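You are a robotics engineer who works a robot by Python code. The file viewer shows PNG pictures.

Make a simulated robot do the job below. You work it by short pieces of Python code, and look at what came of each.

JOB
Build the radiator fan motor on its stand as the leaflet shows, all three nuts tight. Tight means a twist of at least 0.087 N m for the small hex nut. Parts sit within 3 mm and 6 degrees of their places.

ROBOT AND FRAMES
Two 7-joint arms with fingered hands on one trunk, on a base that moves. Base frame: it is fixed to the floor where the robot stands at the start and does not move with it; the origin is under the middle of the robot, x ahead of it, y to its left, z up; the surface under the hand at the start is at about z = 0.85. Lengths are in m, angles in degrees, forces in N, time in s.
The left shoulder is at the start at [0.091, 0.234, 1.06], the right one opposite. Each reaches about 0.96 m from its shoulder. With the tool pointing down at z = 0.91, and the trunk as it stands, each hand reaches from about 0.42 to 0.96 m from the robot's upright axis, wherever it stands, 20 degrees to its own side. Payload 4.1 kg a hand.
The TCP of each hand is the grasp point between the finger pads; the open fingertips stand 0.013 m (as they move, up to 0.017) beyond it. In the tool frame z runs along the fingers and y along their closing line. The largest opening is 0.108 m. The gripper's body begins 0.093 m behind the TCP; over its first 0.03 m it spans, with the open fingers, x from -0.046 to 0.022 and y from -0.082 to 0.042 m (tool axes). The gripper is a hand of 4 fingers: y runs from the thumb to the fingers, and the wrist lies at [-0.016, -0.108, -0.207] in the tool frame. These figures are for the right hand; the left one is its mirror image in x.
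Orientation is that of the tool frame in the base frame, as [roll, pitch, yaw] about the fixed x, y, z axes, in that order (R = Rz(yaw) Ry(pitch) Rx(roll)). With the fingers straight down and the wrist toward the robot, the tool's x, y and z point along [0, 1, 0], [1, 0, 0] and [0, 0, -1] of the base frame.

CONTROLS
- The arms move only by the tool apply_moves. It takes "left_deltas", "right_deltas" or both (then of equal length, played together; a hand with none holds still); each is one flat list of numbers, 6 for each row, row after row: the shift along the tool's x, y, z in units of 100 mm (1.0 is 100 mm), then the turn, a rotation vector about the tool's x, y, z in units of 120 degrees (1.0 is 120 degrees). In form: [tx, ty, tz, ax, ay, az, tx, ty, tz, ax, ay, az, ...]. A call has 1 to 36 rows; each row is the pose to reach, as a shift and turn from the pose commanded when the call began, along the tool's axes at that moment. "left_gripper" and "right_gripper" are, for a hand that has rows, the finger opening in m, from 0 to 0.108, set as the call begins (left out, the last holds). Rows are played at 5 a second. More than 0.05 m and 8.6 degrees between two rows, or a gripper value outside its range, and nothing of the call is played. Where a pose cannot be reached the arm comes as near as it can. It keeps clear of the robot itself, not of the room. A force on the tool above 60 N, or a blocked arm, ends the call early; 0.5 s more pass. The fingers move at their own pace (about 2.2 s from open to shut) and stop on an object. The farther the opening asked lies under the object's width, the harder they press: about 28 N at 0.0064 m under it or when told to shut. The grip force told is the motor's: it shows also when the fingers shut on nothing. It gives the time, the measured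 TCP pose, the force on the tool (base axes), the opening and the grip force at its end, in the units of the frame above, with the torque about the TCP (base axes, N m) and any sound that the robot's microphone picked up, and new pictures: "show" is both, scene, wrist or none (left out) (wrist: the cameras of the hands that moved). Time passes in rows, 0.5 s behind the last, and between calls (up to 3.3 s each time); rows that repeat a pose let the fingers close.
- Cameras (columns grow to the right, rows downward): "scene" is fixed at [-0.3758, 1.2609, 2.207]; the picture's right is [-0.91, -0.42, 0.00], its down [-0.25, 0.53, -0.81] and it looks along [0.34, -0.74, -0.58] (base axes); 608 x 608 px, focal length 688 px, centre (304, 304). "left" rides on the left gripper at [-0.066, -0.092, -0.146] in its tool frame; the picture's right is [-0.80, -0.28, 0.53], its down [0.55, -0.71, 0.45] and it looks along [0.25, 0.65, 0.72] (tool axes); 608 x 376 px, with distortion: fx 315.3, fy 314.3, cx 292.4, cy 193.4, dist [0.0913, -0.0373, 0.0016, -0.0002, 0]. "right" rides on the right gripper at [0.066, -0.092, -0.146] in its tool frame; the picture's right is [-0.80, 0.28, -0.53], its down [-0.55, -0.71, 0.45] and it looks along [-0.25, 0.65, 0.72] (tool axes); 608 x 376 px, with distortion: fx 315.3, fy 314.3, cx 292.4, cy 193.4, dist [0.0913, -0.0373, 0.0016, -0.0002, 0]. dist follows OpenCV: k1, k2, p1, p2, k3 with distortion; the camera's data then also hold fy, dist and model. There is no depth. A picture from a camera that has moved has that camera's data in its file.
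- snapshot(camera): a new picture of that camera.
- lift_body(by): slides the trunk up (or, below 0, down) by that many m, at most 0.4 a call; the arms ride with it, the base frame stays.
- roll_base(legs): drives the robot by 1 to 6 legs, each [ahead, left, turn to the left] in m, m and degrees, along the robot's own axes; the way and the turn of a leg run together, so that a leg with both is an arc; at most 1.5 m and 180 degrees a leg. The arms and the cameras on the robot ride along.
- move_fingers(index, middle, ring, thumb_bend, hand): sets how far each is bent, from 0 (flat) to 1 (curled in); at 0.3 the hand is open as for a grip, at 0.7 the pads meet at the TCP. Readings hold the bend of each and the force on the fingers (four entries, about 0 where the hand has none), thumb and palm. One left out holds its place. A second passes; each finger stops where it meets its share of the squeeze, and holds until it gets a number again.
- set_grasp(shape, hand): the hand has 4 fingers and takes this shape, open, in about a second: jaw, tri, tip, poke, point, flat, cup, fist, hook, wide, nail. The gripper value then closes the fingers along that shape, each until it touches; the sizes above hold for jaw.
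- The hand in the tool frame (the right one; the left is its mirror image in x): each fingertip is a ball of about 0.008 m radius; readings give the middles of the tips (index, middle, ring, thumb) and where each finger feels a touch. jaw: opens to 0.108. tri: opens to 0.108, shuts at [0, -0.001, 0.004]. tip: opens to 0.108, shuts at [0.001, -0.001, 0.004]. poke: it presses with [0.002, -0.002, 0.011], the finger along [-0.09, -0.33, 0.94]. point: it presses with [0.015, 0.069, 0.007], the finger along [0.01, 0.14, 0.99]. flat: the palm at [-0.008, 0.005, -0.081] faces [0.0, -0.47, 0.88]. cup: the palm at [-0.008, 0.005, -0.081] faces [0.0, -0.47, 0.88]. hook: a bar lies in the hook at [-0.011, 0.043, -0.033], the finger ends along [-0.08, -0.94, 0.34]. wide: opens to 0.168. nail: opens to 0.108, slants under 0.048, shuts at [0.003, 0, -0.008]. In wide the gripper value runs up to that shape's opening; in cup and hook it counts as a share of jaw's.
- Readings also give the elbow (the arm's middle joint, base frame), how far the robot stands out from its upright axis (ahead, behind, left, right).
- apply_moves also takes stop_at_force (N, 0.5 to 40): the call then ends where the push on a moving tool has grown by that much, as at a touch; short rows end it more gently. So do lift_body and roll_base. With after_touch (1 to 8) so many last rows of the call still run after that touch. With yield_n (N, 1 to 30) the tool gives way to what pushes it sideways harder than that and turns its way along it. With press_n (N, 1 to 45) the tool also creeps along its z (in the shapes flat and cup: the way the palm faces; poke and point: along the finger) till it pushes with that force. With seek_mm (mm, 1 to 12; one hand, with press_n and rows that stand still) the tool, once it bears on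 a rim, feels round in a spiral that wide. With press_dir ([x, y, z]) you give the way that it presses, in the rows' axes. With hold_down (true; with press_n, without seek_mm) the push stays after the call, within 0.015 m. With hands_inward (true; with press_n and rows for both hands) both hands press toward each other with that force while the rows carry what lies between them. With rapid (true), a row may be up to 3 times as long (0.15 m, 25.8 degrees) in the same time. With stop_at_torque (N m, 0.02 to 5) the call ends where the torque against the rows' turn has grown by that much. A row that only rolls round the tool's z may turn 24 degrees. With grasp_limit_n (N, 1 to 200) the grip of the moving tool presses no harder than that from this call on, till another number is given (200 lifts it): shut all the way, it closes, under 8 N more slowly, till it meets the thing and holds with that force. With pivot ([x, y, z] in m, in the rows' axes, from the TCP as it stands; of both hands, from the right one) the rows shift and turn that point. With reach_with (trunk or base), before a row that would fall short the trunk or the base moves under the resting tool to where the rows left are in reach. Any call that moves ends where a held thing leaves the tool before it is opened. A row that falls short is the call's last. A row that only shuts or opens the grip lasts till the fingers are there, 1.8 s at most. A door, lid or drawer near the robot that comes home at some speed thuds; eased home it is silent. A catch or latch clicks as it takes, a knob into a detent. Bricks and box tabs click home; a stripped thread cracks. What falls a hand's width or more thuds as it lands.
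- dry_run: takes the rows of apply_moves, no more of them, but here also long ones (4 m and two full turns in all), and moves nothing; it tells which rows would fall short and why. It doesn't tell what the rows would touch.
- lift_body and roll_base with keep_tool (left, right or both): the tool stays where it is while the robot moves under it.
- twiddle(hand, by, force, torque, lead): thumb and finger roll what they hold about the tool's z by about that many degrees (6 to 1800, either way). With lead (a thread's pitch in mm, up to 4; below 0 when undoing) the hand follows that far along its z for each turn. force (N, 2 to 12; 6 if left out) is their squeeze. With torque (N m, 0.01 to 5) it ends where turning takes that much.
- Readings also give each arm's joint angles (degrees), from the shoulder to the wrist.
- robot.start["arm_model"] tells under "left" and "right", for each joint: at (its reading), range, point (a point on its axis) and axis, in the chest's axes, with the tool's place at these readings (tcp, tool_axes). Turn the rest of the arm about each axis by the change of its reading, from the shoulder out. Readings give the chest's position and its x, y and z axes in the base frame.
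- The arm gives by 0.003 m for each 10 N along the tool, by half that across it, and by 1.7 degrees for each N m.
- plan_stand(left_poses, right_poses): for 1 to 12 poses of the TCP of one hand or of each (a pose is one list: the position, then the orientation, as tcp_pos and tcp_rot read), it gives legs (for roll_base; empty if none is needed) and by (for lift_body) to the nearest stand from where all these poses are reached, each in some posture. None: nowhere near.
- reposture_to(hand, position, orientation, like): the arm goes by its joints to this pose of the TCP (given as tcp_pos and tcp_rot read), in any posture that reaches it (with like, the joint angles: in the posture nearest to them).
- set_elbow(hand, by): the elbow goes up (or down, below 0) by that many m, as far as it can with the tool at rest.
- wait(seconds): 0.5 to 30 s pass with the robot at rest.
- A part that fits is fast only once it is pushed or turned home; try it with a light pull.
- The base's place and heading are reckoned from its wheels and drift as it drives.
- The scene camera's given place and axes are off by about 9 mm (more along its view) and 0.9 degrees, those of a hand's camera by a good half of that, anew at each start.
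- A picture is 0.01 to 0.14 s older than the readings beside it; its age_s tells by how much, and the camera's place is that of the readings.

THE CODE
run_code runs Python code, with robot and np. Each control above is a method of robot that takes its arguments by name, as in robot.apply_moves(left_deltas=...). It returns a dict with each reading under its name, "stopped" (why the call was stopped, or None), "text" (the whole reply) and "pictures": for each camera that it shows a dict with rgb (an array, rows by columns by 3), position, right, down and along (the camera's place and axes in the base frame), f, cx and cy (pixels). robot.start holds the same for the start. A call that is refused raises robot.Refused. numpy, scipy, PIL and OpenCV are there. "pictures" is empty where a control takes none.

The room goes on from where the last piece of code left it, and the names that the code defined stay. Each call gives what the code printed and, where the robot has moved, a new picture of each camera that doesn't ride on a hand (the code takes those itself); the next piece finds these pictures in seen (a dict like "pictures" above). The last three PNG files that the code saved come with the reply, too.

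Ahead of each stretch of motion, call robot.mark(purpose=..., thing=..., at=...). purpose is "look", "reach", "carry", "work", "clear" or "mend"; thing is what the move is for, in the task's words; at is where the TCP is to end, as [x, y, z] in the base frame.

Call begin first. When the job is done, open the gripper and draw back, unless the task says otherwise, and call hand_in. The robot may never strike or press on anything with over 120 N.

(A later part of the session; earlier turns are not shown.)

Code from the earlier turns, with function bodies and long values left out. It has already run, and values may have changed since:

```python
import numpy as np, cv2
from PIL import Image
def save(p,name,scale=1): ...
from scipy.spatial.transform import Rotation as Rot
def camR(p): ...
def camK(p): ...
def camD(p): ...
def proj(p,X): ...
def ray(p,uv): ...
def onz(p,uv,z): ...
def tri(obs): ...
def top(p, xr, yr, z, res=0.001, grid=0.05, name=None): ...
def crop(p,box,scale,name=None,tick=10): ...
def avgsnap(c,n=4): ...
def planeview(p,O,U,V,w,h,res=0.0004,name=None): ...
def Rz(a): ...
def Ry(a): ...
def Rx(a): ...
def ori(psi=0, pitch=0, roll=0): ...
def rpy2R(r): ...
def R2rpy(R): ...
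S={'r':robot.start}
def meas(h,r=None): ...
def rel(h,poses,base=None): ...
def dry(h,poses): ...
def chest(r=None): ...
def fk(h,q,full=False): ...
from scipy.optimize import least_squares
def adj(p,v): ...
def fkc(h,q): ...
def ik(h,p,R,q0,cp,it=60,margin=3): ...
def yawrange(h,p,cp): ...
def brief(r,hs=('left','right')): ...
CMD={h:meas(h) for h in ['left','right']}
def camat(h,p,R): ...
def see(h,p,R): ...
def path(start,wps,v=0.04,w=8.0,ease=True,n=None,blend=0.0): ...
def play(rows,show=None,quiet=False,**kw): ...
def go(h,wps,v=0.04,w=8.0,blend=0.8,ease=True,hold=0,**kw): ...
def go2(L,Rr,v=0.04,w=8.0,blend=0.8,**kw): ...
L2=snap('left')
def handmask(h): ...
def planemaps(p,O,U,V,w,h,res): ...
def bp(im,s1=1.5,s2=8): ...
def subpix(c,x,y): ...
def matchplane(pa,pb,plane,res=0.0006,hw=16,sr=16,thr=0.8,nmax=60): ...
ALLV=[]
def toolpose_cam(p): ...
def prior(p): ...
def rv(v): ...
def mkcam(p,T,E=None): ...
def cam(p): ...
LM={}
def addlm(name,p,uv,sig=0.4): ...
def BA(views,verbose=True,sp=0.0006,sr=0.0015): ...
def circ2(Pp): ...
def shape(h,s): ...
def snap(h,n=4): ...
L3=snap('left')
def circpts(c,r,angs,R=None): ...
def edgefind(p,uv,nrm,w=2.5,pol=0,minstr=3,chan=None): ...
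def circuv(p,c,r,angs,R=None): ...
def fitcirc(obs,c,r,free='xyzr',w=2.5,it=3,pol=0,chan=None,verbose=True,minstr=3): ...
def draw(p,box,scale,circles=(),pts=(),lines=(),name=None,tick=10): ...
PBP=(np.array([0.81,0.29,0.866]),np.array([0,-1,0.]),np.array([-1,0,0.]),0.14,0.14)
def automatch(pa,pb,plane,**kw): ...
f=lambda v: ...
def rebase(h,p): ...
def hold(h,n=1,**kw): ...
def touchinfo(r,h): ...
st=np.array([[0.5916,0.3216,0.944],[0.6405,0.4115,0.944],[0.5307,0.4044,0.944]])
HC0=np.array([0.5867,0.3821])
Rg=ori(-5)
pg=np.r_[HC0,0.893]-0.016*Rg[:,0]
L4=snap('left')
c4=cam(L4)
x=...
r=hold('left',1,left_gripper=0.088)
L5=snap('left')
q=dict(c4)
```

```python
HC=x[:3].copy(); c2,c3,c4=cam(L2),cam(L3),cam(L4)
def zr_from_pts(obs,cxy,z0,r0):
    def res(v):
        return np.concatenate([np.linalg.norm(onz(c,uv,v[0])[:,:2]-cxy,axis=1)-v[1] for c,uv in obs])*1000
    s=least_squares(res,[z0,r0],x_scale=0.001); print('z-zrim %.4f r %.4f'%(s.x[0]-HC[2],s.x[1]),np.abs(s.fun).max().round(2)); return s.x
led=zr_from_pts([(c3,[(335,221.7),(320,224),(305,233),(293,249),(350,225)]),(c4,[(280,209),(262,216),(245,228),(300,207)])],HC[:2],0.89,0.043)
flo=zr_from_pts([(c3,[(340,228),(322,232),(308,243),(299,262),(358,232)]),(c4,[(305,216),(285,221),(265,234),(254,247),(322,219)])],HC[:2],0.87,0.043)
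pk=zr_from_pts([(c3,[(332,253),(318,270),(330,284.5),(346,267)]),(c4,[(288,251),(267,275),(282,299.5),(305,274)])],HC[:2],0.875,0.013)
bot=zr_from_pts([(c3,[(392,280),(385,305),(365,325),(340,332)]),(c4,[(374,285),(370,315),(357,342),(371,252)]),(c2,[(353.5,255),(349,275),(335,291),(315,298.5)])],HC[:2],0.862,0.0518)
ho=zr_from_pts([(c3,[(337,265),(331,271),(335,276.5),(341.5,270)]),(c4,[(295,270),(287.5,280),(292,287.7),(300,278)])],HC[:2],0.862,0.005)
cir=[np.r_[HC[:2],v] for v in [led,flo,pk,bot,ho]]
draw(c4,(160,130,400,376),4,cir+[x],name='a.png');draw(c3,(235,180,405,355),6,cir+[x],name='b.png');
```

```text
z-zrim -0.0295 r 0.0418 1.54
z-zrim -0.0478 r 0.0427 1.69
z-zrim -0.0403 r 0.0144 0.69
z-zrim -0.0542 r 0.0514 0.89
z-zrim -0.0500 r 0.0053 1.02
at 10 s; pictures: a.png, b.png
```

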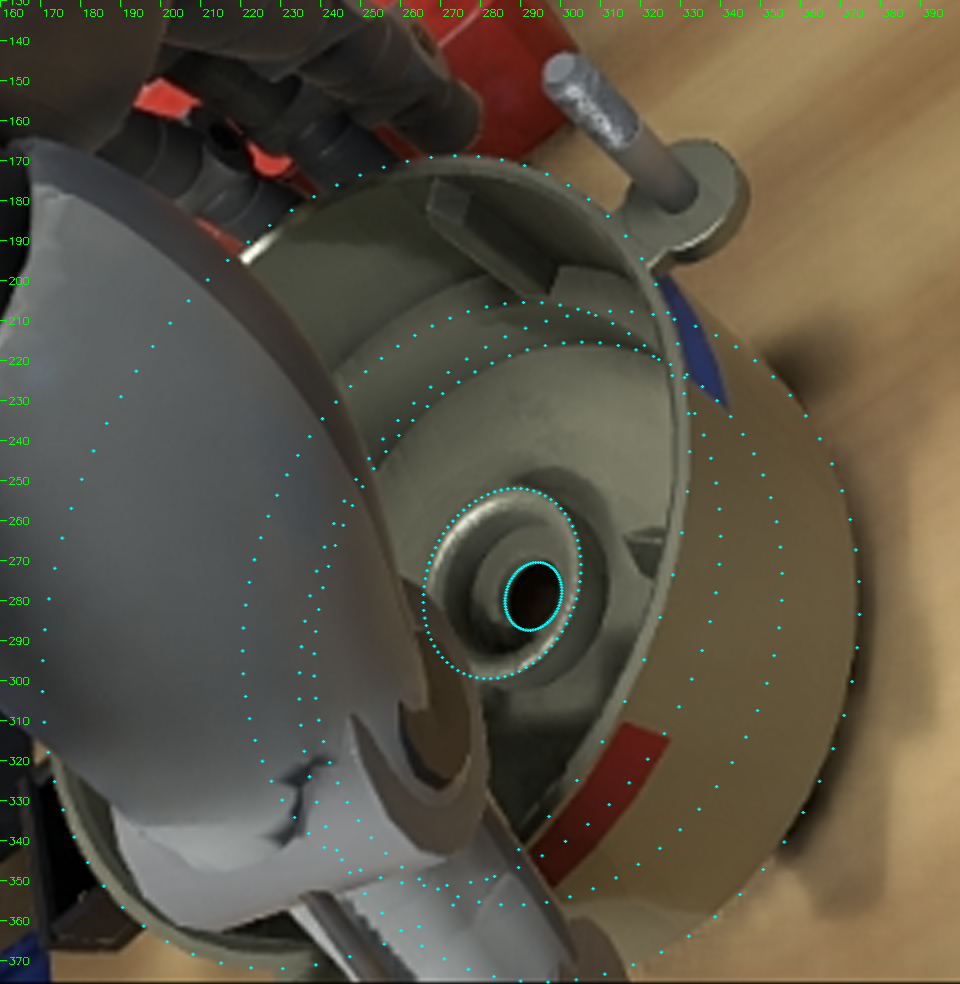

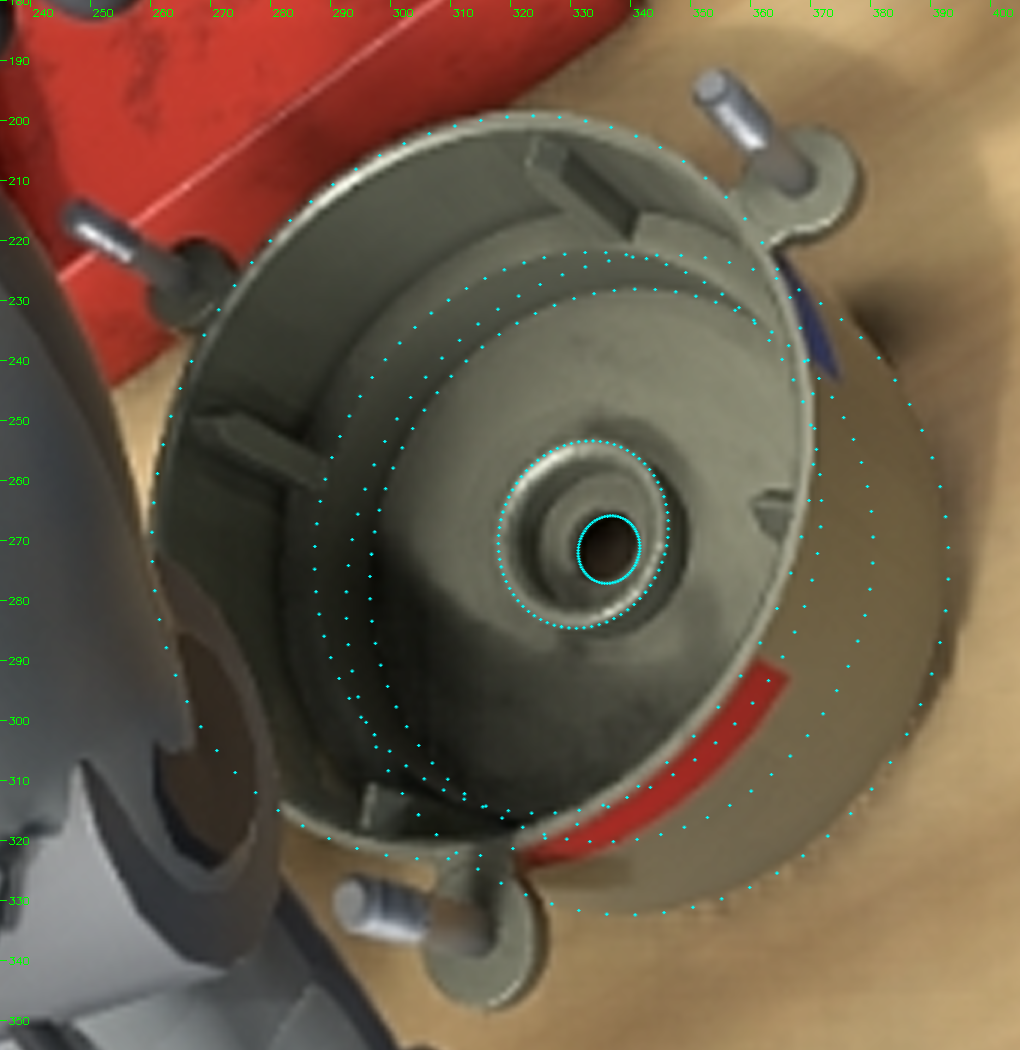

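```python
def arc(c,r,a0,a1,step=3,pol=0,chan=None):
    a=np.arange(a0,a1+1e-6,step); P_=circpts(c,r,a)
    return dict(P=P_,T=circpts(c,r,a+0.5)-P_,O=circpts(c,r*1.02,a)-P_,pol=pol,chan=chan)
def seg(a,b,out,n=8,pol=0,chan=None):
    a=np.array(a,float);b=np.array(b,float); t=np.linspace(0.1,0.9,n)[:,None]
    return dict(P=a+(b-a)*t,T=np.tile((b-a)*0.01,(n,1)),O=np.tile(np.array(out,float)*1e-4,(n,1)),pol=pol,chan=chan)
def tf(T,P_): return np.atleast_2d(P_)@T[1].T+T[0]
def inv(T): return (-T[1].T@T[0],T[1].T)
def mul(A,B): return (A[0]+A[1]@B[0],A[1]@B[1])
def yawof(R): return np.degrees(np.arctan2(R[1,0],R[0,0]))
def fitpose(obs,T0,pts=(),sig=(0.005,0.005,0.005,5,5,5),ws=(3,1.5,1.25),name=None,box=None,scale=4,minstr=3,verbose=True):
    """obs: list of (cam,[edges]); pts: (cam,model point,uv)"""
    sg=np.array(sig,float); sg[3:]=np.radians(sg[3:]); v=np.zeros(6)
    mk=lambda v:(T0[0]+v[:3],rv(v[3:])@T0[1])
    def solve(E,v):
        def res(v):
            T=mk(v); o=[((proj(c,tf(T,P_))-e)*n).sum(1)/0.4 for c,P_,e,n in E if len(P_)]
            o+=[(proj(c,tf(T,X))[0]-np.array(uv))/0.3 for c,X,uv in pts]
            return np.concatenate(o+[np.zeros(0)])
        def full(v):
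            r_=res(v); return np.r_[np.sign(r_)*np.sqrt(2*np.log1p(r_**2/2)) if len(E) else r_,v/sg]
        s=least_squares(full,v,x_scale=[1e-3]*3+[1e-2]*3); return s,res(s.x)
    if len(pts): s,rr=solve([],v); v=s.x
    E=[]
    for w in (ws if obs else ()):
        T=mk(v); E=[]
        for c,edges in obs:
            for ed in edges:
                uv=proj(c,tf(T,ed['P'])); t=proj(c,tf(T,ed['P']+ed['T']))-uv; t/=np.linalg.norm(t,axis=1,keepdims=True)
                n=np.c_[-t[:,1],t[:,0]]; o=proj(c,tf(T,ed['P']+ed['O']))-uv; n*=np.sign((n*o).sum(1))[:,None]
                e,ok=edgefind(c,uv,n,w,ed['pol'],minstr,ed['chan'])
                if c.get('emask') is not None:
                    ui=np.clip(uv.round().astype(int),0,[607,375]); ok&=c['emask'][ui[:,1],ui[:,0]]>0
                E.append((c,ed['P'][ok],e[ok],n[ok]))
        s,rr=solve(E,v); v=s.x
    T=mk(v); cov=np.sqrt(np.diag(np.linalg.inv(s.jac.T@s.jac)))
    if verbose: print('pose',T[0].round(4),'yaw %.2f'%yawof(T[1]),'zaxis',np.degrees(T[1][:2,2]).round(2),'n',len(rr),'med px %.2f'%(0.4*np.median(np.abs(rr))),'sd',(cov[:3]*1000).round(2),np.degrees(cov[3:]).round(2))
    if name:
        c=obs[0][0] if obs else pts[0][0]; box=box or (160,130,400,376); im=crop(c,box,scale); f=lambda uv:((uv-np.array(box[:2]))*scale*16).round().astype(int)
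        for c_,edges in obs:
            if c_ is c:
                for ed in edges:
                    for q in f(proj(c,tf(T,ed['P']))): cv2.circle(im,(int(q[0]),int(q[1])),20,(0,255,255),-1,cv2.LINE_AA,4)
        for c_,P_,e,n in E:
            if c_ is c:
                for q in f(e): cv2.circle(im,(int(q[0]),int(q[1])),12,(255,0,0),-1,cv2.LINE_AA,4)
        for c_,X,uv in pts:
            if c_ is c:
                q=f(proj(c,tf(T,X)))[0]//16; cv2.drawMarker(im,(int(q[0]),int(q[1])),(255,0,255),cv2.MARKER_CROSS,12,1)
        Image.fromarray(im).save(name)
    return T
TH0=(HC.copy(),Rz(-86.0))
STUD=[np.array([0.0607*np.cos(np.radians(a)),0.0607*np.sin(np.radians(a)),0.0273]) for a in (0,115,-115)]
def hedges():
    return [arc((0,0,0),0.0518,-70,-12,2,-1),arc((0,0,0),0.0518,12,45,2,0),arc((0,0,0),0.0518,-165,-128,2,0),
            arc((0,0,-0.0542),0.0514,-85,-10,2,0),arc((0,0,-0.05),0.0053,0,350,20,1),arc((0,0,-0.0403),0.0144,-40,130,10,-1),arc((0,0,0),0.008,0,0,10)][:-1]+[arc((0.0607,0,0),0.008,-110,100,10,0)]
T4=fitpose([(c4,hedges()),(c3,hedges())],TH0,pts=[(c4,STUD[0],(300,146.8)),(c3,STUD[0],(353.3,194.6)),(c3,STUD[1],(247.6,215.2)),(c3,STUD[2],(293.6,330))],name='a.png')
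c5=cam(L5)
T5=fitpose([(c5,hedges())],T4,pts=[(c5,STUD[0],(294.5,143.7)),(c5,(0,0,-0.05),(290.2,275.2))],name='b.png')
```

```text
pose [0.5867 0.3821 0.9168] yaw -85.61 zaxis [-0.28 -0.2 ] n 292 med px 0.28 sd [0.05 0.04 0.08] [0.07 0.07 0.09]
pose [0.5911 0.3829 0.917 ] yaw -85.16 zaxis [-0.5 -0. ] n 144 med px 0.20 sd [0.06 0.05 0.09] [0.08 0.09 0.11]
at 10 s; pictures: a.png, b.png
```

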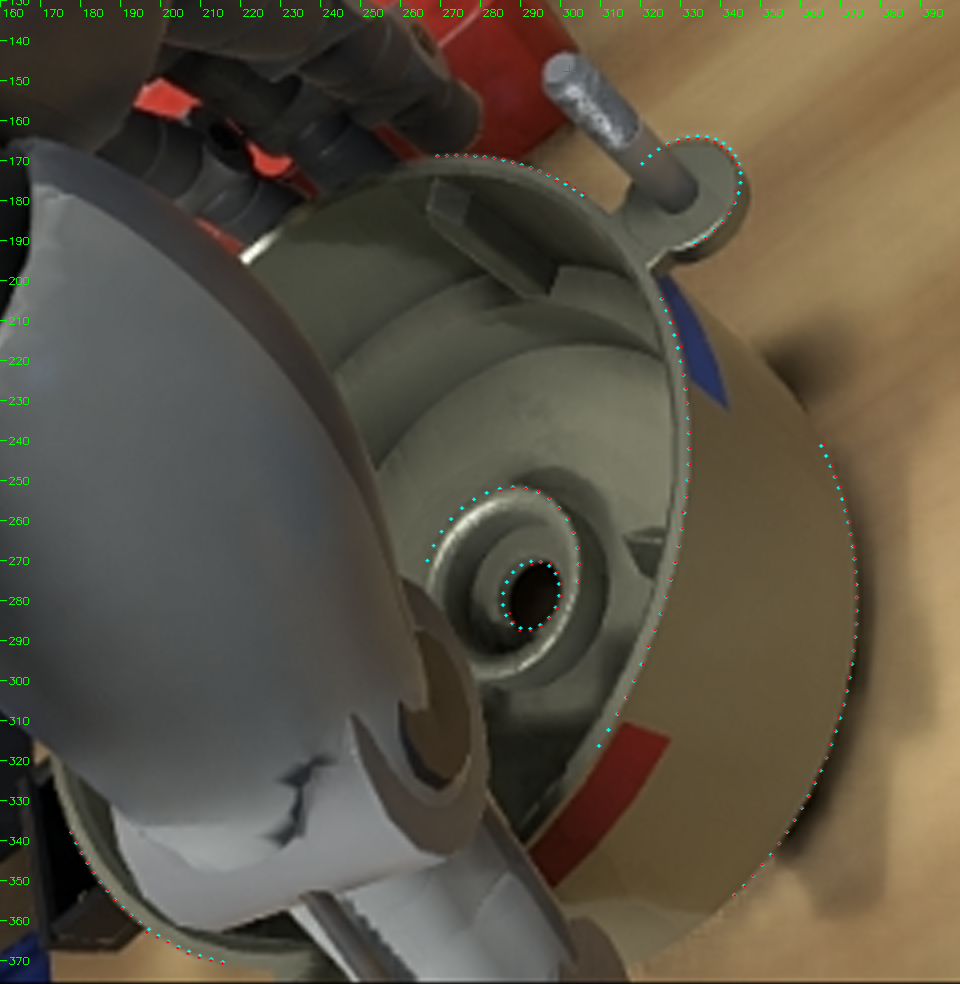

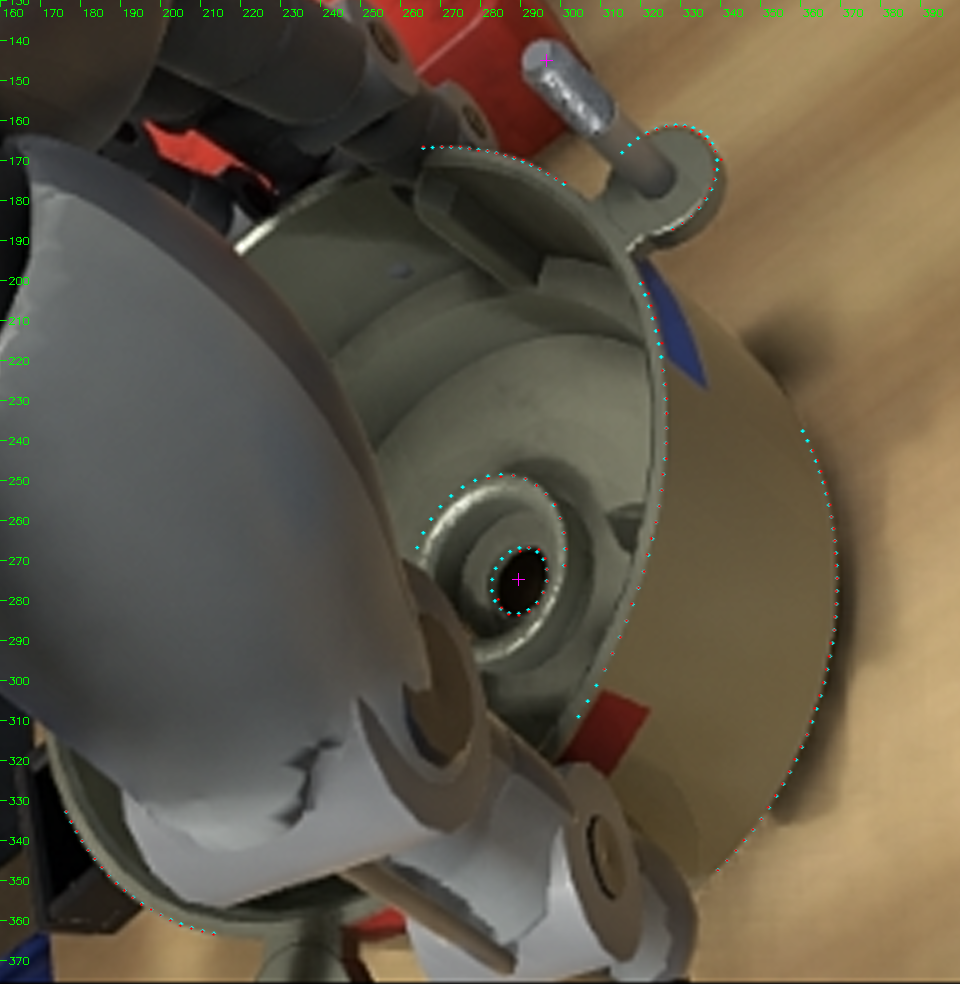

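```python
rebase('left',L5)
G=mul(inv(c5['T']),T5)   # housing in tool
print(circ2(np.array([LM[k]['X'] for k in ['postF','postBL','postBR']])))
TS=(np.array([0.4782,0.2001,0.9396]),Rz(-0.3))
Th=mul((TS[0]+[0,0,0.022],TS[1]),inv(G)); print(Th[0],R2rpy(Th[1]))
p0,Rc=CMD['left']
robot.mark(purpose='carry',thing='motor housing',at=(Th[0]-[0,0,0.022]).tolist())
r=go('left',[(p0+[0,0,0.06],Rc),(Th[0]+[0,0,0.012],Th[1]),Th],v=0.025,w=7,blend=0.8,hold=1); touchinfo(r,'left')
L6=snap('left'); save(L6,'l.png',2)
```

```text
rebase left [ 2.9 -1.3  1.4] [-0.02 -0.28 -0.2 ]
(array([0.47864939, 0.20068555]), np.float64(0.03601476576069289), np.float64(6.936349176190151e-16))
[0.49584199 0.19545355 0.93903857] [-1.79781962e+02  4.88188262e-02  1.69662268e+02]
t=14.4 stopped=None
 left p=[0.4985, 0.1944, 0.9386] rpy=[-179.7, 0.1, 170.0] psi=80.0 F=[-0.4, -0.1, -4.7] T=[-0.04, -0.14, -0.02] open=0.0978 gf=28.2 elbow=[0.32, 0.4049, 1.1985] q=[100.4, 66.6, -85.6, 130.7, 93.7, -112.7, 161.0]
  left_touch: [[-0.0075, 0.0453, -0.0198], [0.0087, 0.0513, 0.0047], [0.0264, 0.0533, 0.0001], [0.0052, -0.0477, -0.0212]]
  left joints allow a turn about the tool's z of: [320.0, -10.0]
  meas-cmd left [ 2.7 -1.1 -0.4] [-0.09 -0.04  0.34]
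 tips [[-0.0092, 0.0518, 0.0064], [0.0091, 0.0563, 0.0052], [0.0261, 0.058, 0.0012], [0.0054, -0.0547, 0.0026]] ff [14.7, 8.4, 6.5, 0.1, 27.8, 0.0] bend [0.36, 0.33, 0.33, 0.35]
at 14 s; pictures: scene, l.png
```

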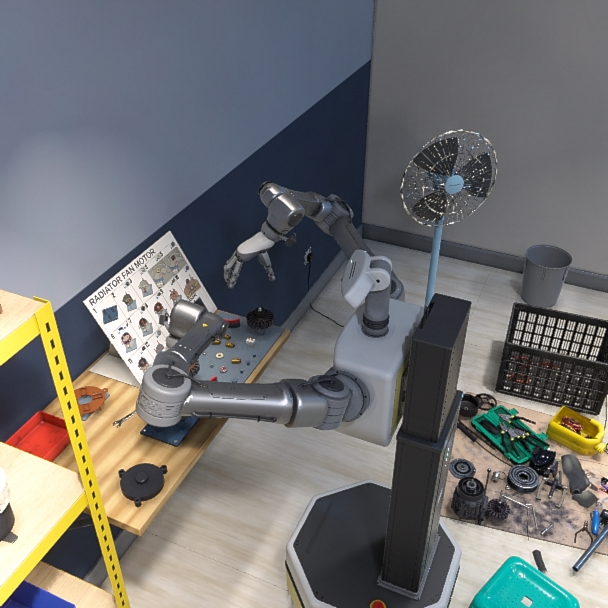

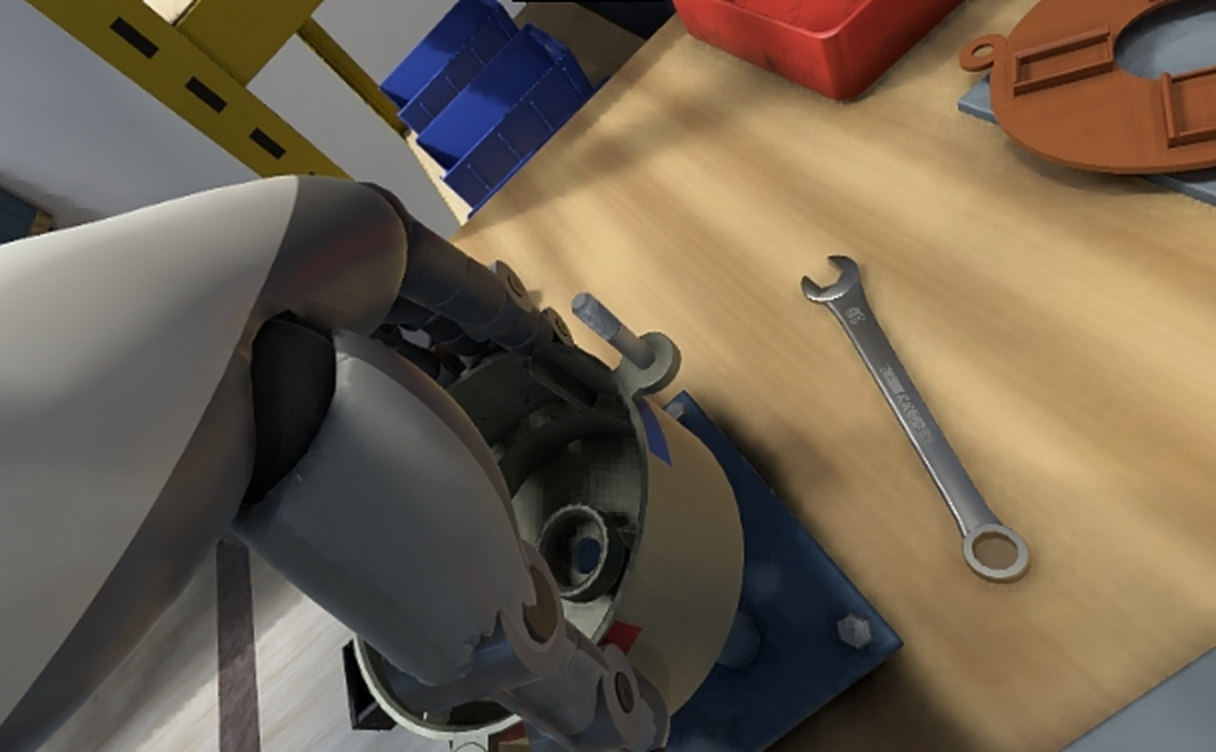

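```python
def bright(p,g=0.6):
    q=dict(p); q['rgb']=(255*(p['rgb']/255.)**g).astype(np.uint8); return q
draw(bright(cam(L6)),(270,130,470,376),5,pts=[LM[k]['X'] for k in ['cBR','cBL','bBR','bBL']],name='a.png')
crop(L6,(390,115,530,300),6,'b.png')
crop(L2,(375,140,530,215),7,'c.png')
```

```text
at 14 s; pictures: a.png, b.png, c.png
```

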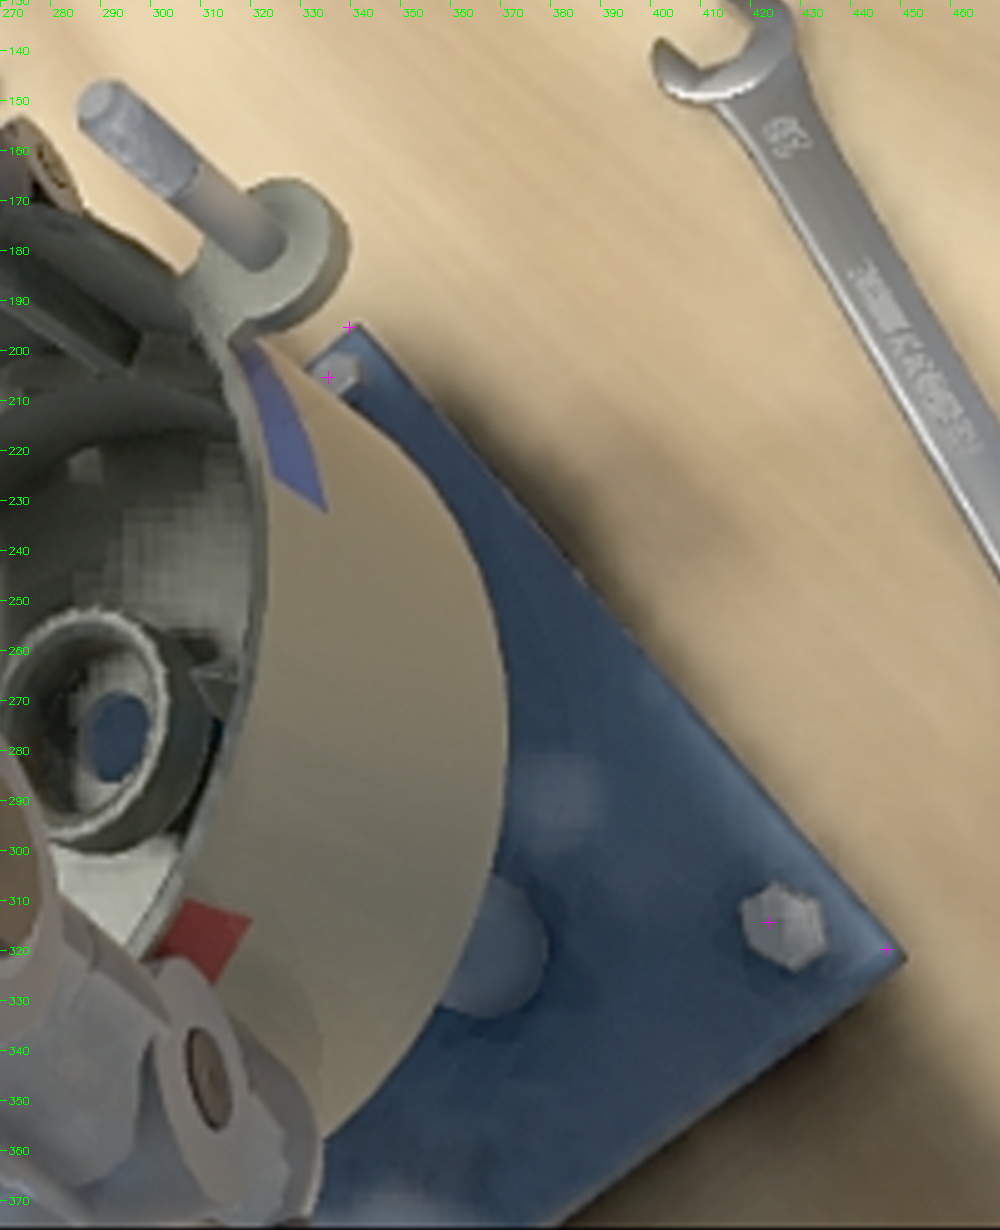

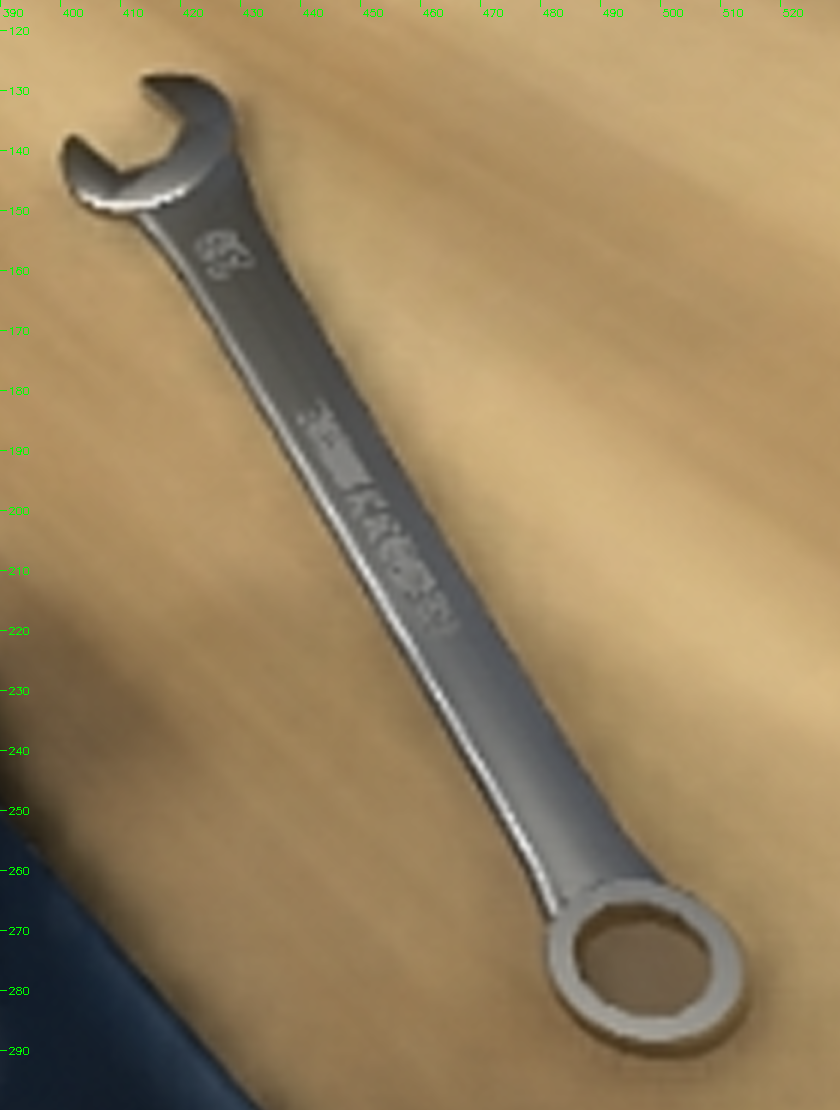

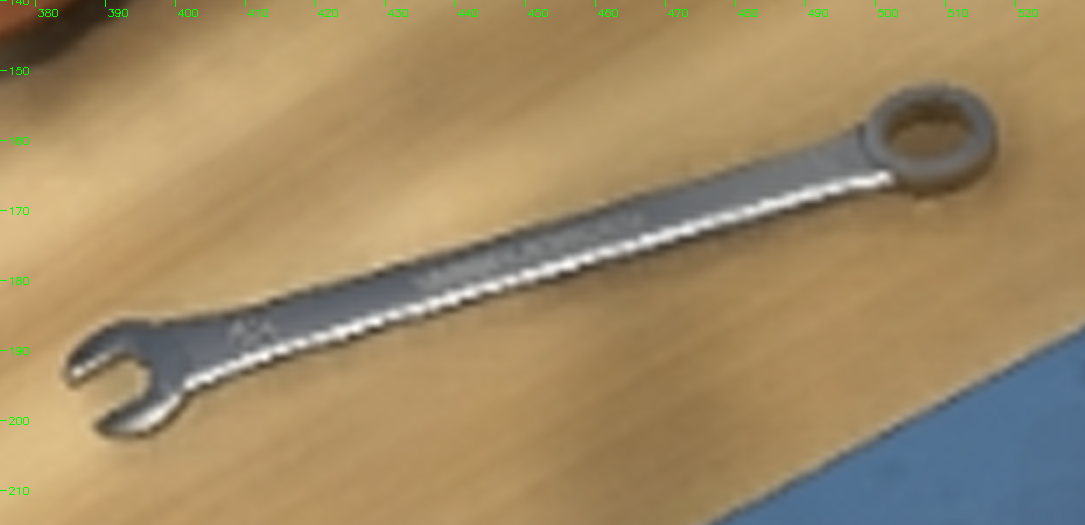

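```python
ALLV.append(L6)
addlm('cBR',L6,(451.0,321.5)); addlm('cBL',L6,(341.5,194.5)); addlm('bBR',L6,(426.6,314.6)); addlm('bBL',L6,(337.3,204.3),0.4)
addlm('ring',L2,(508,158.8)); addlm('ring',L6,(497.3,275.0))
addlm('jaw1',L2,(389,200.7),0.6); addlm('jaw1',L6,(402,138),0.6); addlm('jaw1',L4,(433.5,159),0.6)
addlm('jaw2',L2,(385,193.8),0.6); addlm('jaw2',L6,(413.5,128.5),0.6); addlm('jaw2',L4,(421.5,147),0.6)
print(automatch(L6,L3,PBP,nmax=12,hw=12,sr=10,thr=0.6),automatch(L6,L2,PBP,nmax=12,hw=12,sr=10,thr=0.6))
BA(ALLV)
for n,t in LM.items(): print(n,t['X'].round(4),[np.round(proj(cam(p),t['X'])[0]-uv,1).tolist() for p,uv in t['obs']])
c6=cam(L6)
def hedges2():
    return [arc((0,0,0),0.0518,-50,-12,2,0),arc((0,0,0),0.0518,12,30,2,0),arc((0,0,0),0.0518,-165,-128,2,0),
            arc((0,0,-0.0542),0.0514,-85,-10,2,0),arc((0,0,-0.05),0.0053,40,260,20,0),arc((0,0,-0.0403),0.0144,-100,100,10,-1),arc((0.0607,0,0),0.008,-110,100,10,0)]
T6=fitpose([(c6,hedges2())],mul(c6['T'],G),pts=[(c6,STUD[0],(290,149.5)),(c6,(0,0,-0.05),(293.3,277.5)),(c6,(0.0607,0,0),(321.5,178.5))],name='b.png')
```

```text
2 3
rms 0.3696905853335378
left rot [ 0.12  0.17 -0.21] pos [ 1.9 -0.6  4.9] +- [0.15 0.13 0.15] [0.8 0.8 0.8]
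right rot [ 0.22  0.2  -0.26] pos [2.8 0.3 2.1] +- [0.19 0.16 0.15] [1.1 1.  1.1]
0 left 49 [-0.01  0.02 -0.02] [ 0.1 -0.2  0.5] read [-0.1 -0.5 -0.7] cam [-0.1  0.9 -0.2]
1 left 65 [-0.03  0.05 -0.05] [-0.6 -0.4 -0.1] read [0.2 0.1 0.8] cam [ 1.   0.7 -0.7]
2 left 65 [-0.04 -0.02  0.05] [ 0.3  0.1 -0. ] read [ 0.4 -0.2 -0. ] cam [-1.   0.   0.1]
3 right 39 [ 0.03 -0.03 -0.07] [ 0.2 -0.1  0.1] read [-0.2  0.9 -0.9] cam [-0.1 -0.8  0.6]
4 right 21 [ 0.01 -0.01  0.  ] [0.1 0.1 0.1] read [-0.3  0.7  0.1] cam [ 0.1 -0.9 -0.3]
5 right 71 [-0.02  0.01  0.01] [-0.  -0.2 -0.1] read [-0.1  1.4 -0.3] cam [ 0.2 -1.   0.6]
6 left 33 [ 0.02 -0.05 -0.05] [0.3 0.2 0.6] read [ 1.3 -0.7  0. ] cam [-1.8  0.4 -1.3]
7 left 17 [-0.01  0.    0.02] [-0.2 -0.1  0.4] read [ 0.5 -0.5  0.5] cam [-0.2  0.8 -1.3]
8 left 12 [-0.01  0.07  0.03] [ 0.   0.4 -1.8] read [ 0.3 -0.2  1.8] cam [-0.4 -0.5  1.7]
postBR [0.495  0.1681 0.8837] [[0.1, 0.2], [0.3, -0.1]]
postBL [0.496  0.2333 0.8835] [[-0.8, -0.1], [0.2, 0.2], [0.3, 0.1]]
postF [0.4441 0.2009 0.8838] [[-0.1, -0.2], [-0.3, 0.1]]
cBR [0.5376 0.1383 0.8561] [[0.6, 0.0], [-0.0, 0.2], [0.0, -0.5]]
cBL [0.538  0.2615 0.856 ] [[0.5, -0.1], [-0.7, -0.0], [-0.1, 0.1], [-0.1, -0.1], [0.1, -0.1]]
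cFL [0.4225 0.2621 0.8553] [[-0.0, -0.2], [-0.2, 0.0]]
bBR [0.5292 0.1474 0.8605] [[-0.0, 0.1], [0.0, -0.3], [0.1, 0.1]]
bBL [0.5298 0.2532 0.8602] [[0.1, -0.5], [0.6, -0.1], [-0.4, 0.2], [0.2, 0.1], [-0.0, 0.2]]
bFL [0.4314 0.254  0.8602] [[-0.0, -0.0], [-0.0, 0.0]]
matFL [0.6144 0.0988 0.8497] [[0.3, 0.2], [-0.5, -0.2], [0.1, 0.0]]
h0s0 [0.5938 0.3221 0.9433] [[0.1, 0.2], [0.1, -0.3], [-0.1, 0.1]]
h0l0 [0.5922 0.3218 0.9171] [[0.0, 0.1], [-0.2, 0.1], [0.1, -0.1]]
h0l2 [0.5302 0.4022 0.9194] [[-0.2, 0.2], [0.1, -0.1]]
h0s1 [0.6227 0.4007 0.9637] [[0.1, 0.0], [-0.1, -0.0]]
ring [0.5753 0.1432 0.8563] [[-0.1, -0.0], [-0.0, 0.1]]
jaw1 [0.6078 0.2678 0.852 ] [[0.3, 0.7], [-0.0, 0.2], [-0.3, -0.4]]
jaw2 [0.6198 0.2672 0.8526] [[-0.0, 0.4], [0.1, -0.2], [0.1, -0.0]]
pose [0.4783 0.2004 0.9561] yaw -2.53 zaxis [-3.38  2.42] n 136 med px 0.19 sd [0.05 0.08 0.1 ] [0.12 0.09 0.12]
at 14 s; pictures: b.png
```

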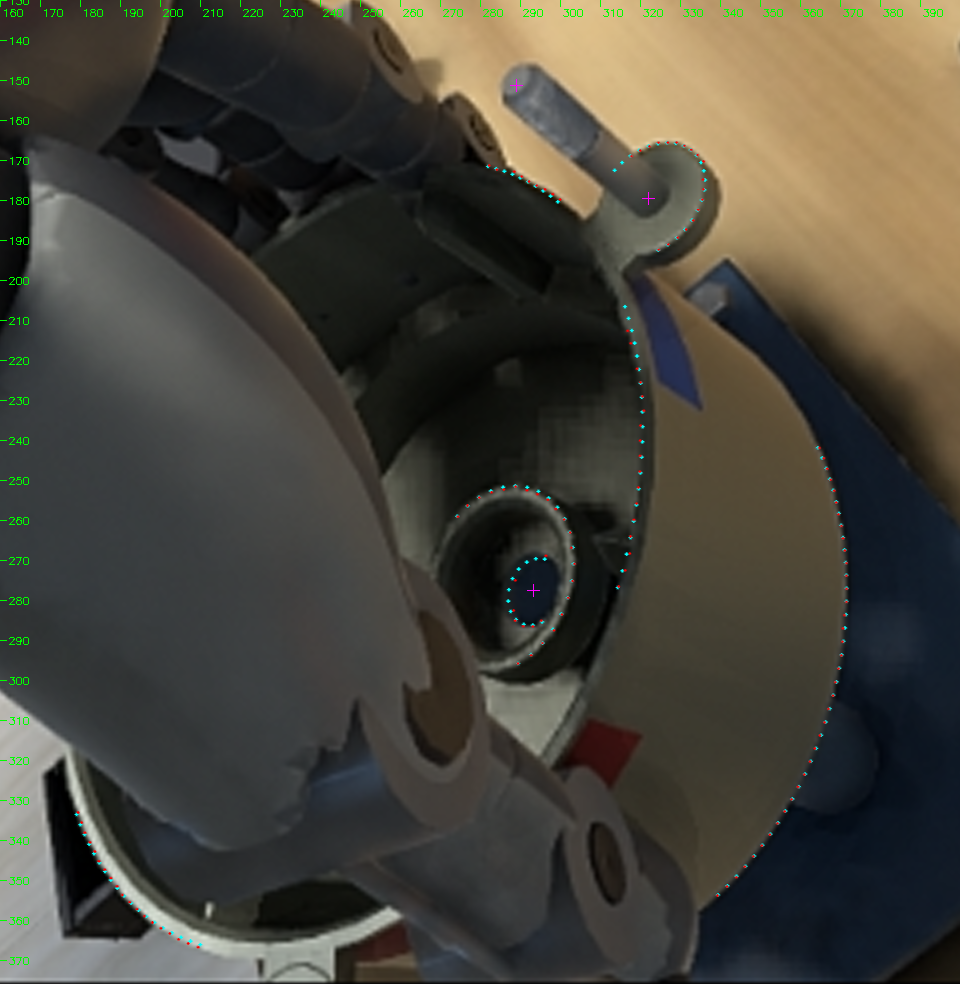

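```python
c2,c3,c4=cam(L2),cam(L3),cam(L4)
x=fitcirc([(c2,np.r_[-70:15:4]),(c3,np.r_[-70:15:4]),(c3,np.r_[128:145:4]),(c2,np.r_[170:265:4]),(c3,np.r_[170:265:4]),(c4,np.r_[205:265:3]),(c4,np.r_[-70:-40:3])],(0.5885,0.382,0.915),0.0518,pol=-1,w=3)
T4=fitpose([(c4,hedges()),(c3,hedges())],(x[:3],Rz(-85.6)),pts=[(c4,STUD[0],(300,146.8)),(c3,STUD[0],(353.3,194.6)),(c3,STUD[1],(247.6,215.2)),(c3,STUD[2],(293.6,330))],sig=(.005,.005,.005,0.05,0.05,5))
def oncyl(c,uv,T,r,far=False):
    Ti=inv(T); o=tf(Ti,c['position'])[0]; d=Ti[1]@ray(c,uv)[0]
    a=d[:2]@d[:2]; b=2*o[:2]@d[:2]; cc=o[:2]@o[:2]-r*r; t=(-b+(1 if far else -1)*np.sqrt(b*b-4*a*cc))/(2*a); return o+t*d
MK={k:oncyl(c4,uv,T4,0.0519) for k,uv in dict(b1=(341.9,232.3),b0=(332.4,224.5),r1=(327.3,314.5),r0=(316,310.5)).items()}
print({k:(v.round(4),np.degrees(np.arctan2(v[1],v[0])).round(1)) for k,v in MK.items()})
def hedges2():
    return [arc((0,0,0),0.0518,-50,-12,2,1),arc((0,0,0),0.0518,12,30,2,1),arc((0,0,0),0.0518,-160,-128,2,-1),arc((0,0,0),0.0499,-160,-105,2,1),
            arc((0,0,-0.0542),0.0514,-85,-10,2,0),arc((0,0,-0.05),0.0053,40,260,20,0),arc((0,0,-0.0403),0.0144,-100,100,10,-1),arc((0.0607,0,0),0.008,-110,100,10,0)]
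T6=fitpose([(c6,hedges2())],T6,pts=[(c6,STUD[0],(290,149.5)),(c6,(0,0,-0.05),(293.3,277.5)),(c6,(0.0607,0,0),(321.5,178.5)),(c6,MK['b1'],(335.5,232.6)),(c6,MK['b0'],(324.7,224.6)),(c6,MK['r1'],(320.2,313.6)),(c6,MK['r0'],(306.8,309.8))],name='b.png',ws=(2,1.5,1.25))
print('pins centre',tf(T6,(0,0,-0.066)))
print(circ2(np.array([LM[k]['X'] for k in ['postF','postBL','postBR']])),(LM['bBR']['X']+LM['bFL']['X'])/2)
```

```text
circle [0.5881 0.3822 0.9156 0.0519] n [22, 22, 5, 24, 24, 19, 10] med 0.19
pose [0.5883 0.3822 0.9159] yaw -85.69 zaxis [-0.14 -0.14] n 291 med px 0.36 sd [0.04 0.04 0.08] [0.04 0.04 0.09]
{'b1': (array([ 0.0476, -0.0207, -0.0123]), np.float64(-23.5)), 'b0': (array([ 0.0475, -0.0208, -0.0018]), np.float64(-23.7)), 'r1': (array([ 0.0208, -0.0475, -0.0123]), np.float64(-66.3)), 'r0': (array([ 0.0207, -0.0476, -0.0022]), np.float64(-66.5))}
pose [0.4784 0.1993 0.956 ] yaw -0.72 zaxis [-2.91  0.5 ] n 174 med px 0.34 sd [0.05 0.05 0.11] [0.08 0.07 0.11]
pins centre [[0.4817638  0.19872882 0.89008703]]
(array([0.48016064, 0.20088927]), np.float64(0.03602761599194248), np.float64(6.054226352303797e-16)) [0.48027817 0.20066738 0.86035345]
at 14 s; pictures: b.png
```

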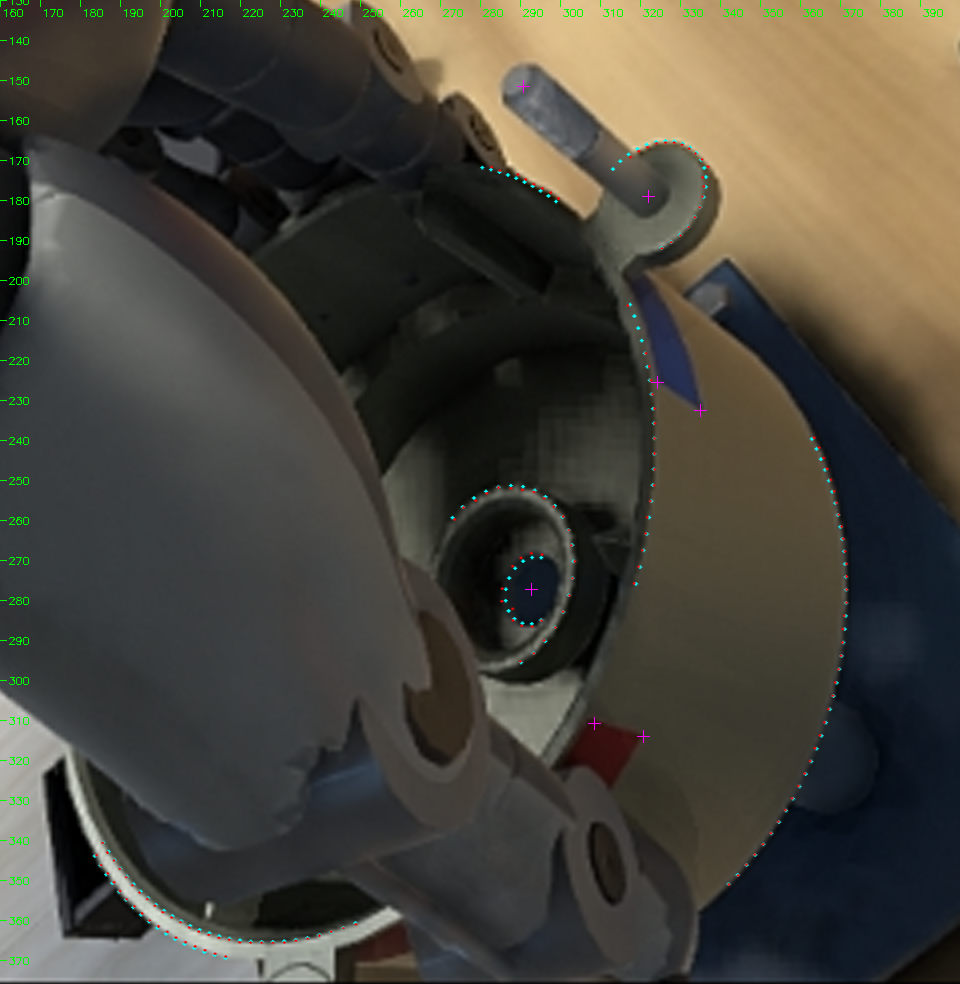

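```python
a=crop(bright(L4),(280,135,380,335),5); b=crop(bright(L6),(280,135,380,335),5); Image.fromarray(np.hstack([a,b])).save('a.png')
a=crop(bright(L4),(160,305,260,376),7); b=crop(bright(L6),(160,305,260,376),7); Image.fromarray(np.hstack([a,b])).save('b.png')
```

```text
at 14 s; pictures: a.png, b.png
```

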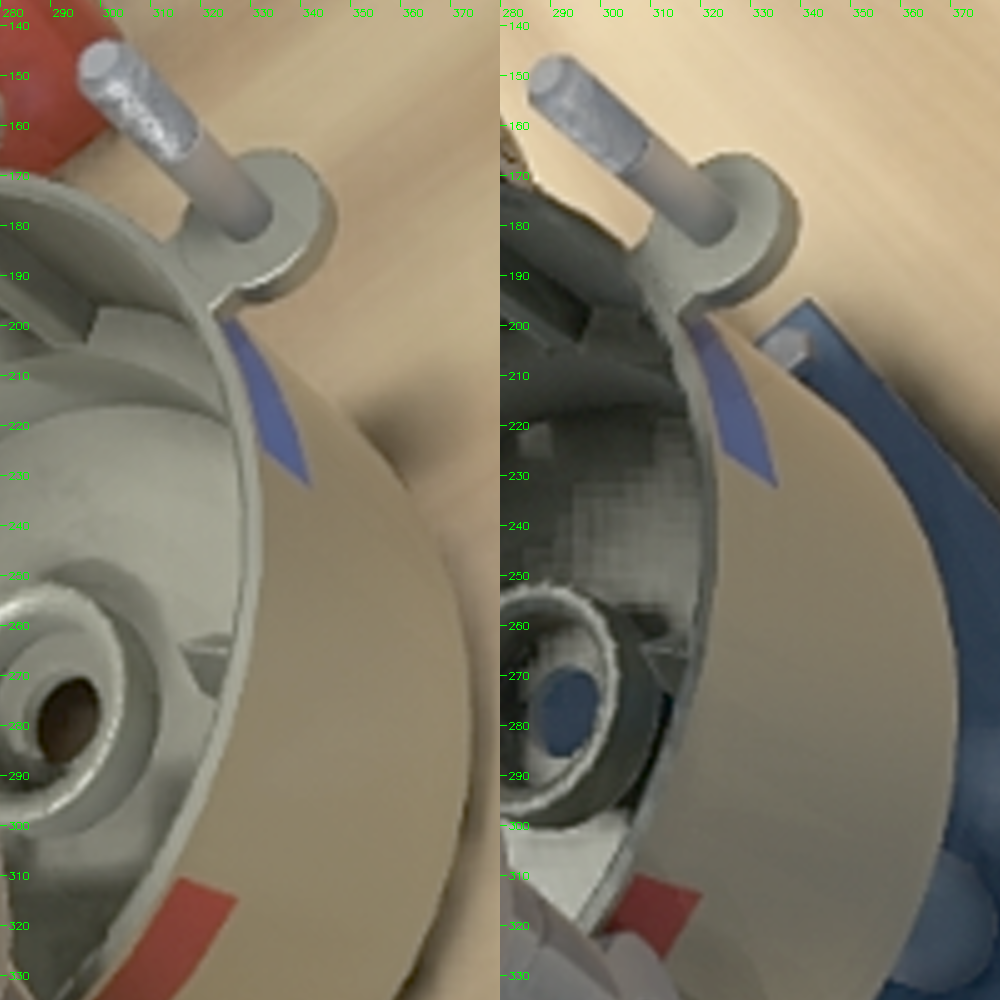

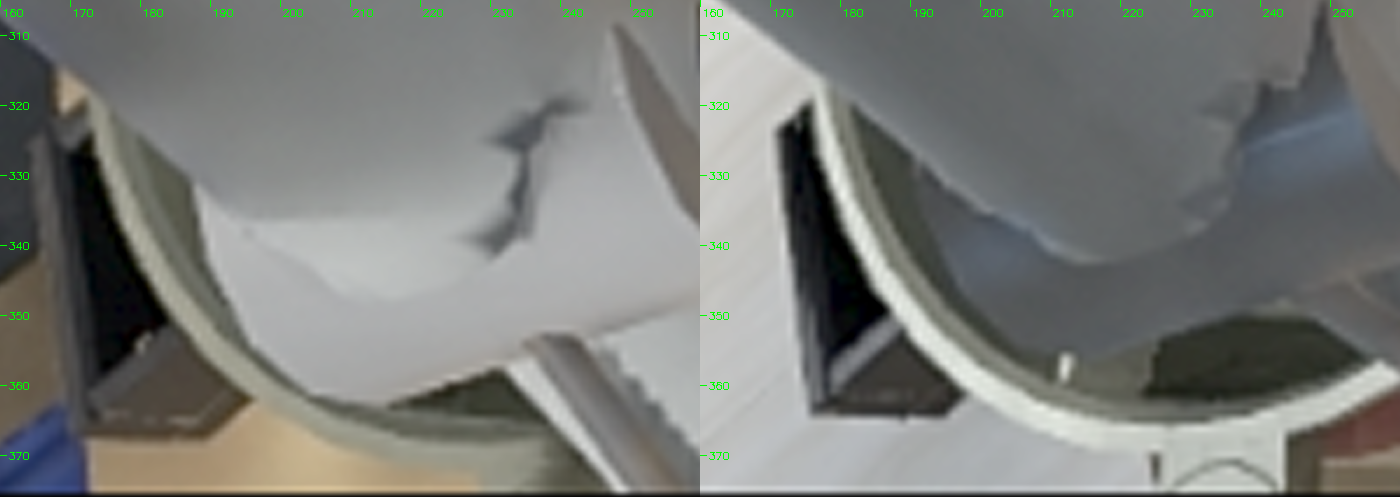

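```python
def atz(c,uv,T,z): 
    Ti=inv(T); o=tf(Ti,c['position'])[0]; d=Ti[1]@ray(c,uv)[0]; return o+d*(z-o[2])/d[2]
prs=[(atz(c4,(299.8,147),T4,0.0273),(289.8,150)),(atz(c4,(297.3,203.5),T4,-0.0295),(294.8,204.3)),(MK['b1'],(335.6,232.7)),(MK['b0'],(324.8,224.8)),(MK['r0'],(307,309.6)),(MK['r1'],(320.2,313.6)),
 (atz(c4,(170.8,367),T4,-0.02),(175.8,364)),(atz(c4,(164.8,324),T4,-0.02),(171,323)),(atz(c4,(329,177.5),T4,0),(321.7,178.5))]
print(np.array([p[0] for p in prs]).round(4))
T6b=fitpose([],T6,pts=[(c6,X,uv) for X,uv in prs])
print([np.round(proj(c6,tf(T6b,X))[0]-uv,1).tolist() for X,uv in prs],tf(T6b,(0,0,-0.066)))
T6c=fitpose([(c6,[arc((0,0,-0.0542),0.0514,-85,-10,5,0),arc((0,0,0),0.0518,-160,-128,4,-1)])],T6b,pts=[(c6,X,uv) for X,uv in prs],ws=(2,1.5),name='a.png')
print([np.round(proj(c6,tf(T6c,X))[0]-uv,1).tolist() for X,uv in prs],tf(T6c,(0,0,-0.066)))
```

```text
[[ 0.0601  0.0014  0.0273]
 [ 0.0336  0.0273 -0.0295]
 [ 0.0476 -0.0207 -0.0123]
 [ 0.0475 -0.0208 -0.0018]
 [ 0.0207 -0.0476 -0.0022]
 [ 0.0208 -0.0475 -0.0123]
 [-0.0771 -0.0107 -0.02  ]
 [-0.0772  0.0163 -0.02  ]
 [ 0.0604  0.0006  0.    ]]
pose [0.4786 0.1998 0.9559] yaw -0.89 zaxis [-2.39  1.46] n 18 med px 0.24 sd [0.08 0.13 0.17] [0.16 0.09 0.07]
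[[-0.2, 0.0], [0.9, -0.1], [-0.4, -0.2], [-0.3, 0.3], [0.6, 0.1], [-0.1, -0.2], [0.0, 0.2], [-0.4, -0.2], [0.1, 0.2]] [[0.48138414 0.19813535 0.88996067]]
pose [0.4787 0.1997 0.956 ] yaw -0.89 zaxis [-2.46  1.23] n 43 med px 0.26 sd [0.07 0.1  0.15] [0.17 0.09 0.08]
[[-0.2, 0.0], [0.7, -0.4], [-0.3, -0.3], [-0.2, 0.3], [0.9, 0.2], [0.1, -0.2], [0.2, 0.1], [-0.4, -0.3], [0.1, 0.1]] [[0.48150753 0.19833341 0.89002838]]
at 14 s; pictures: a.png
```

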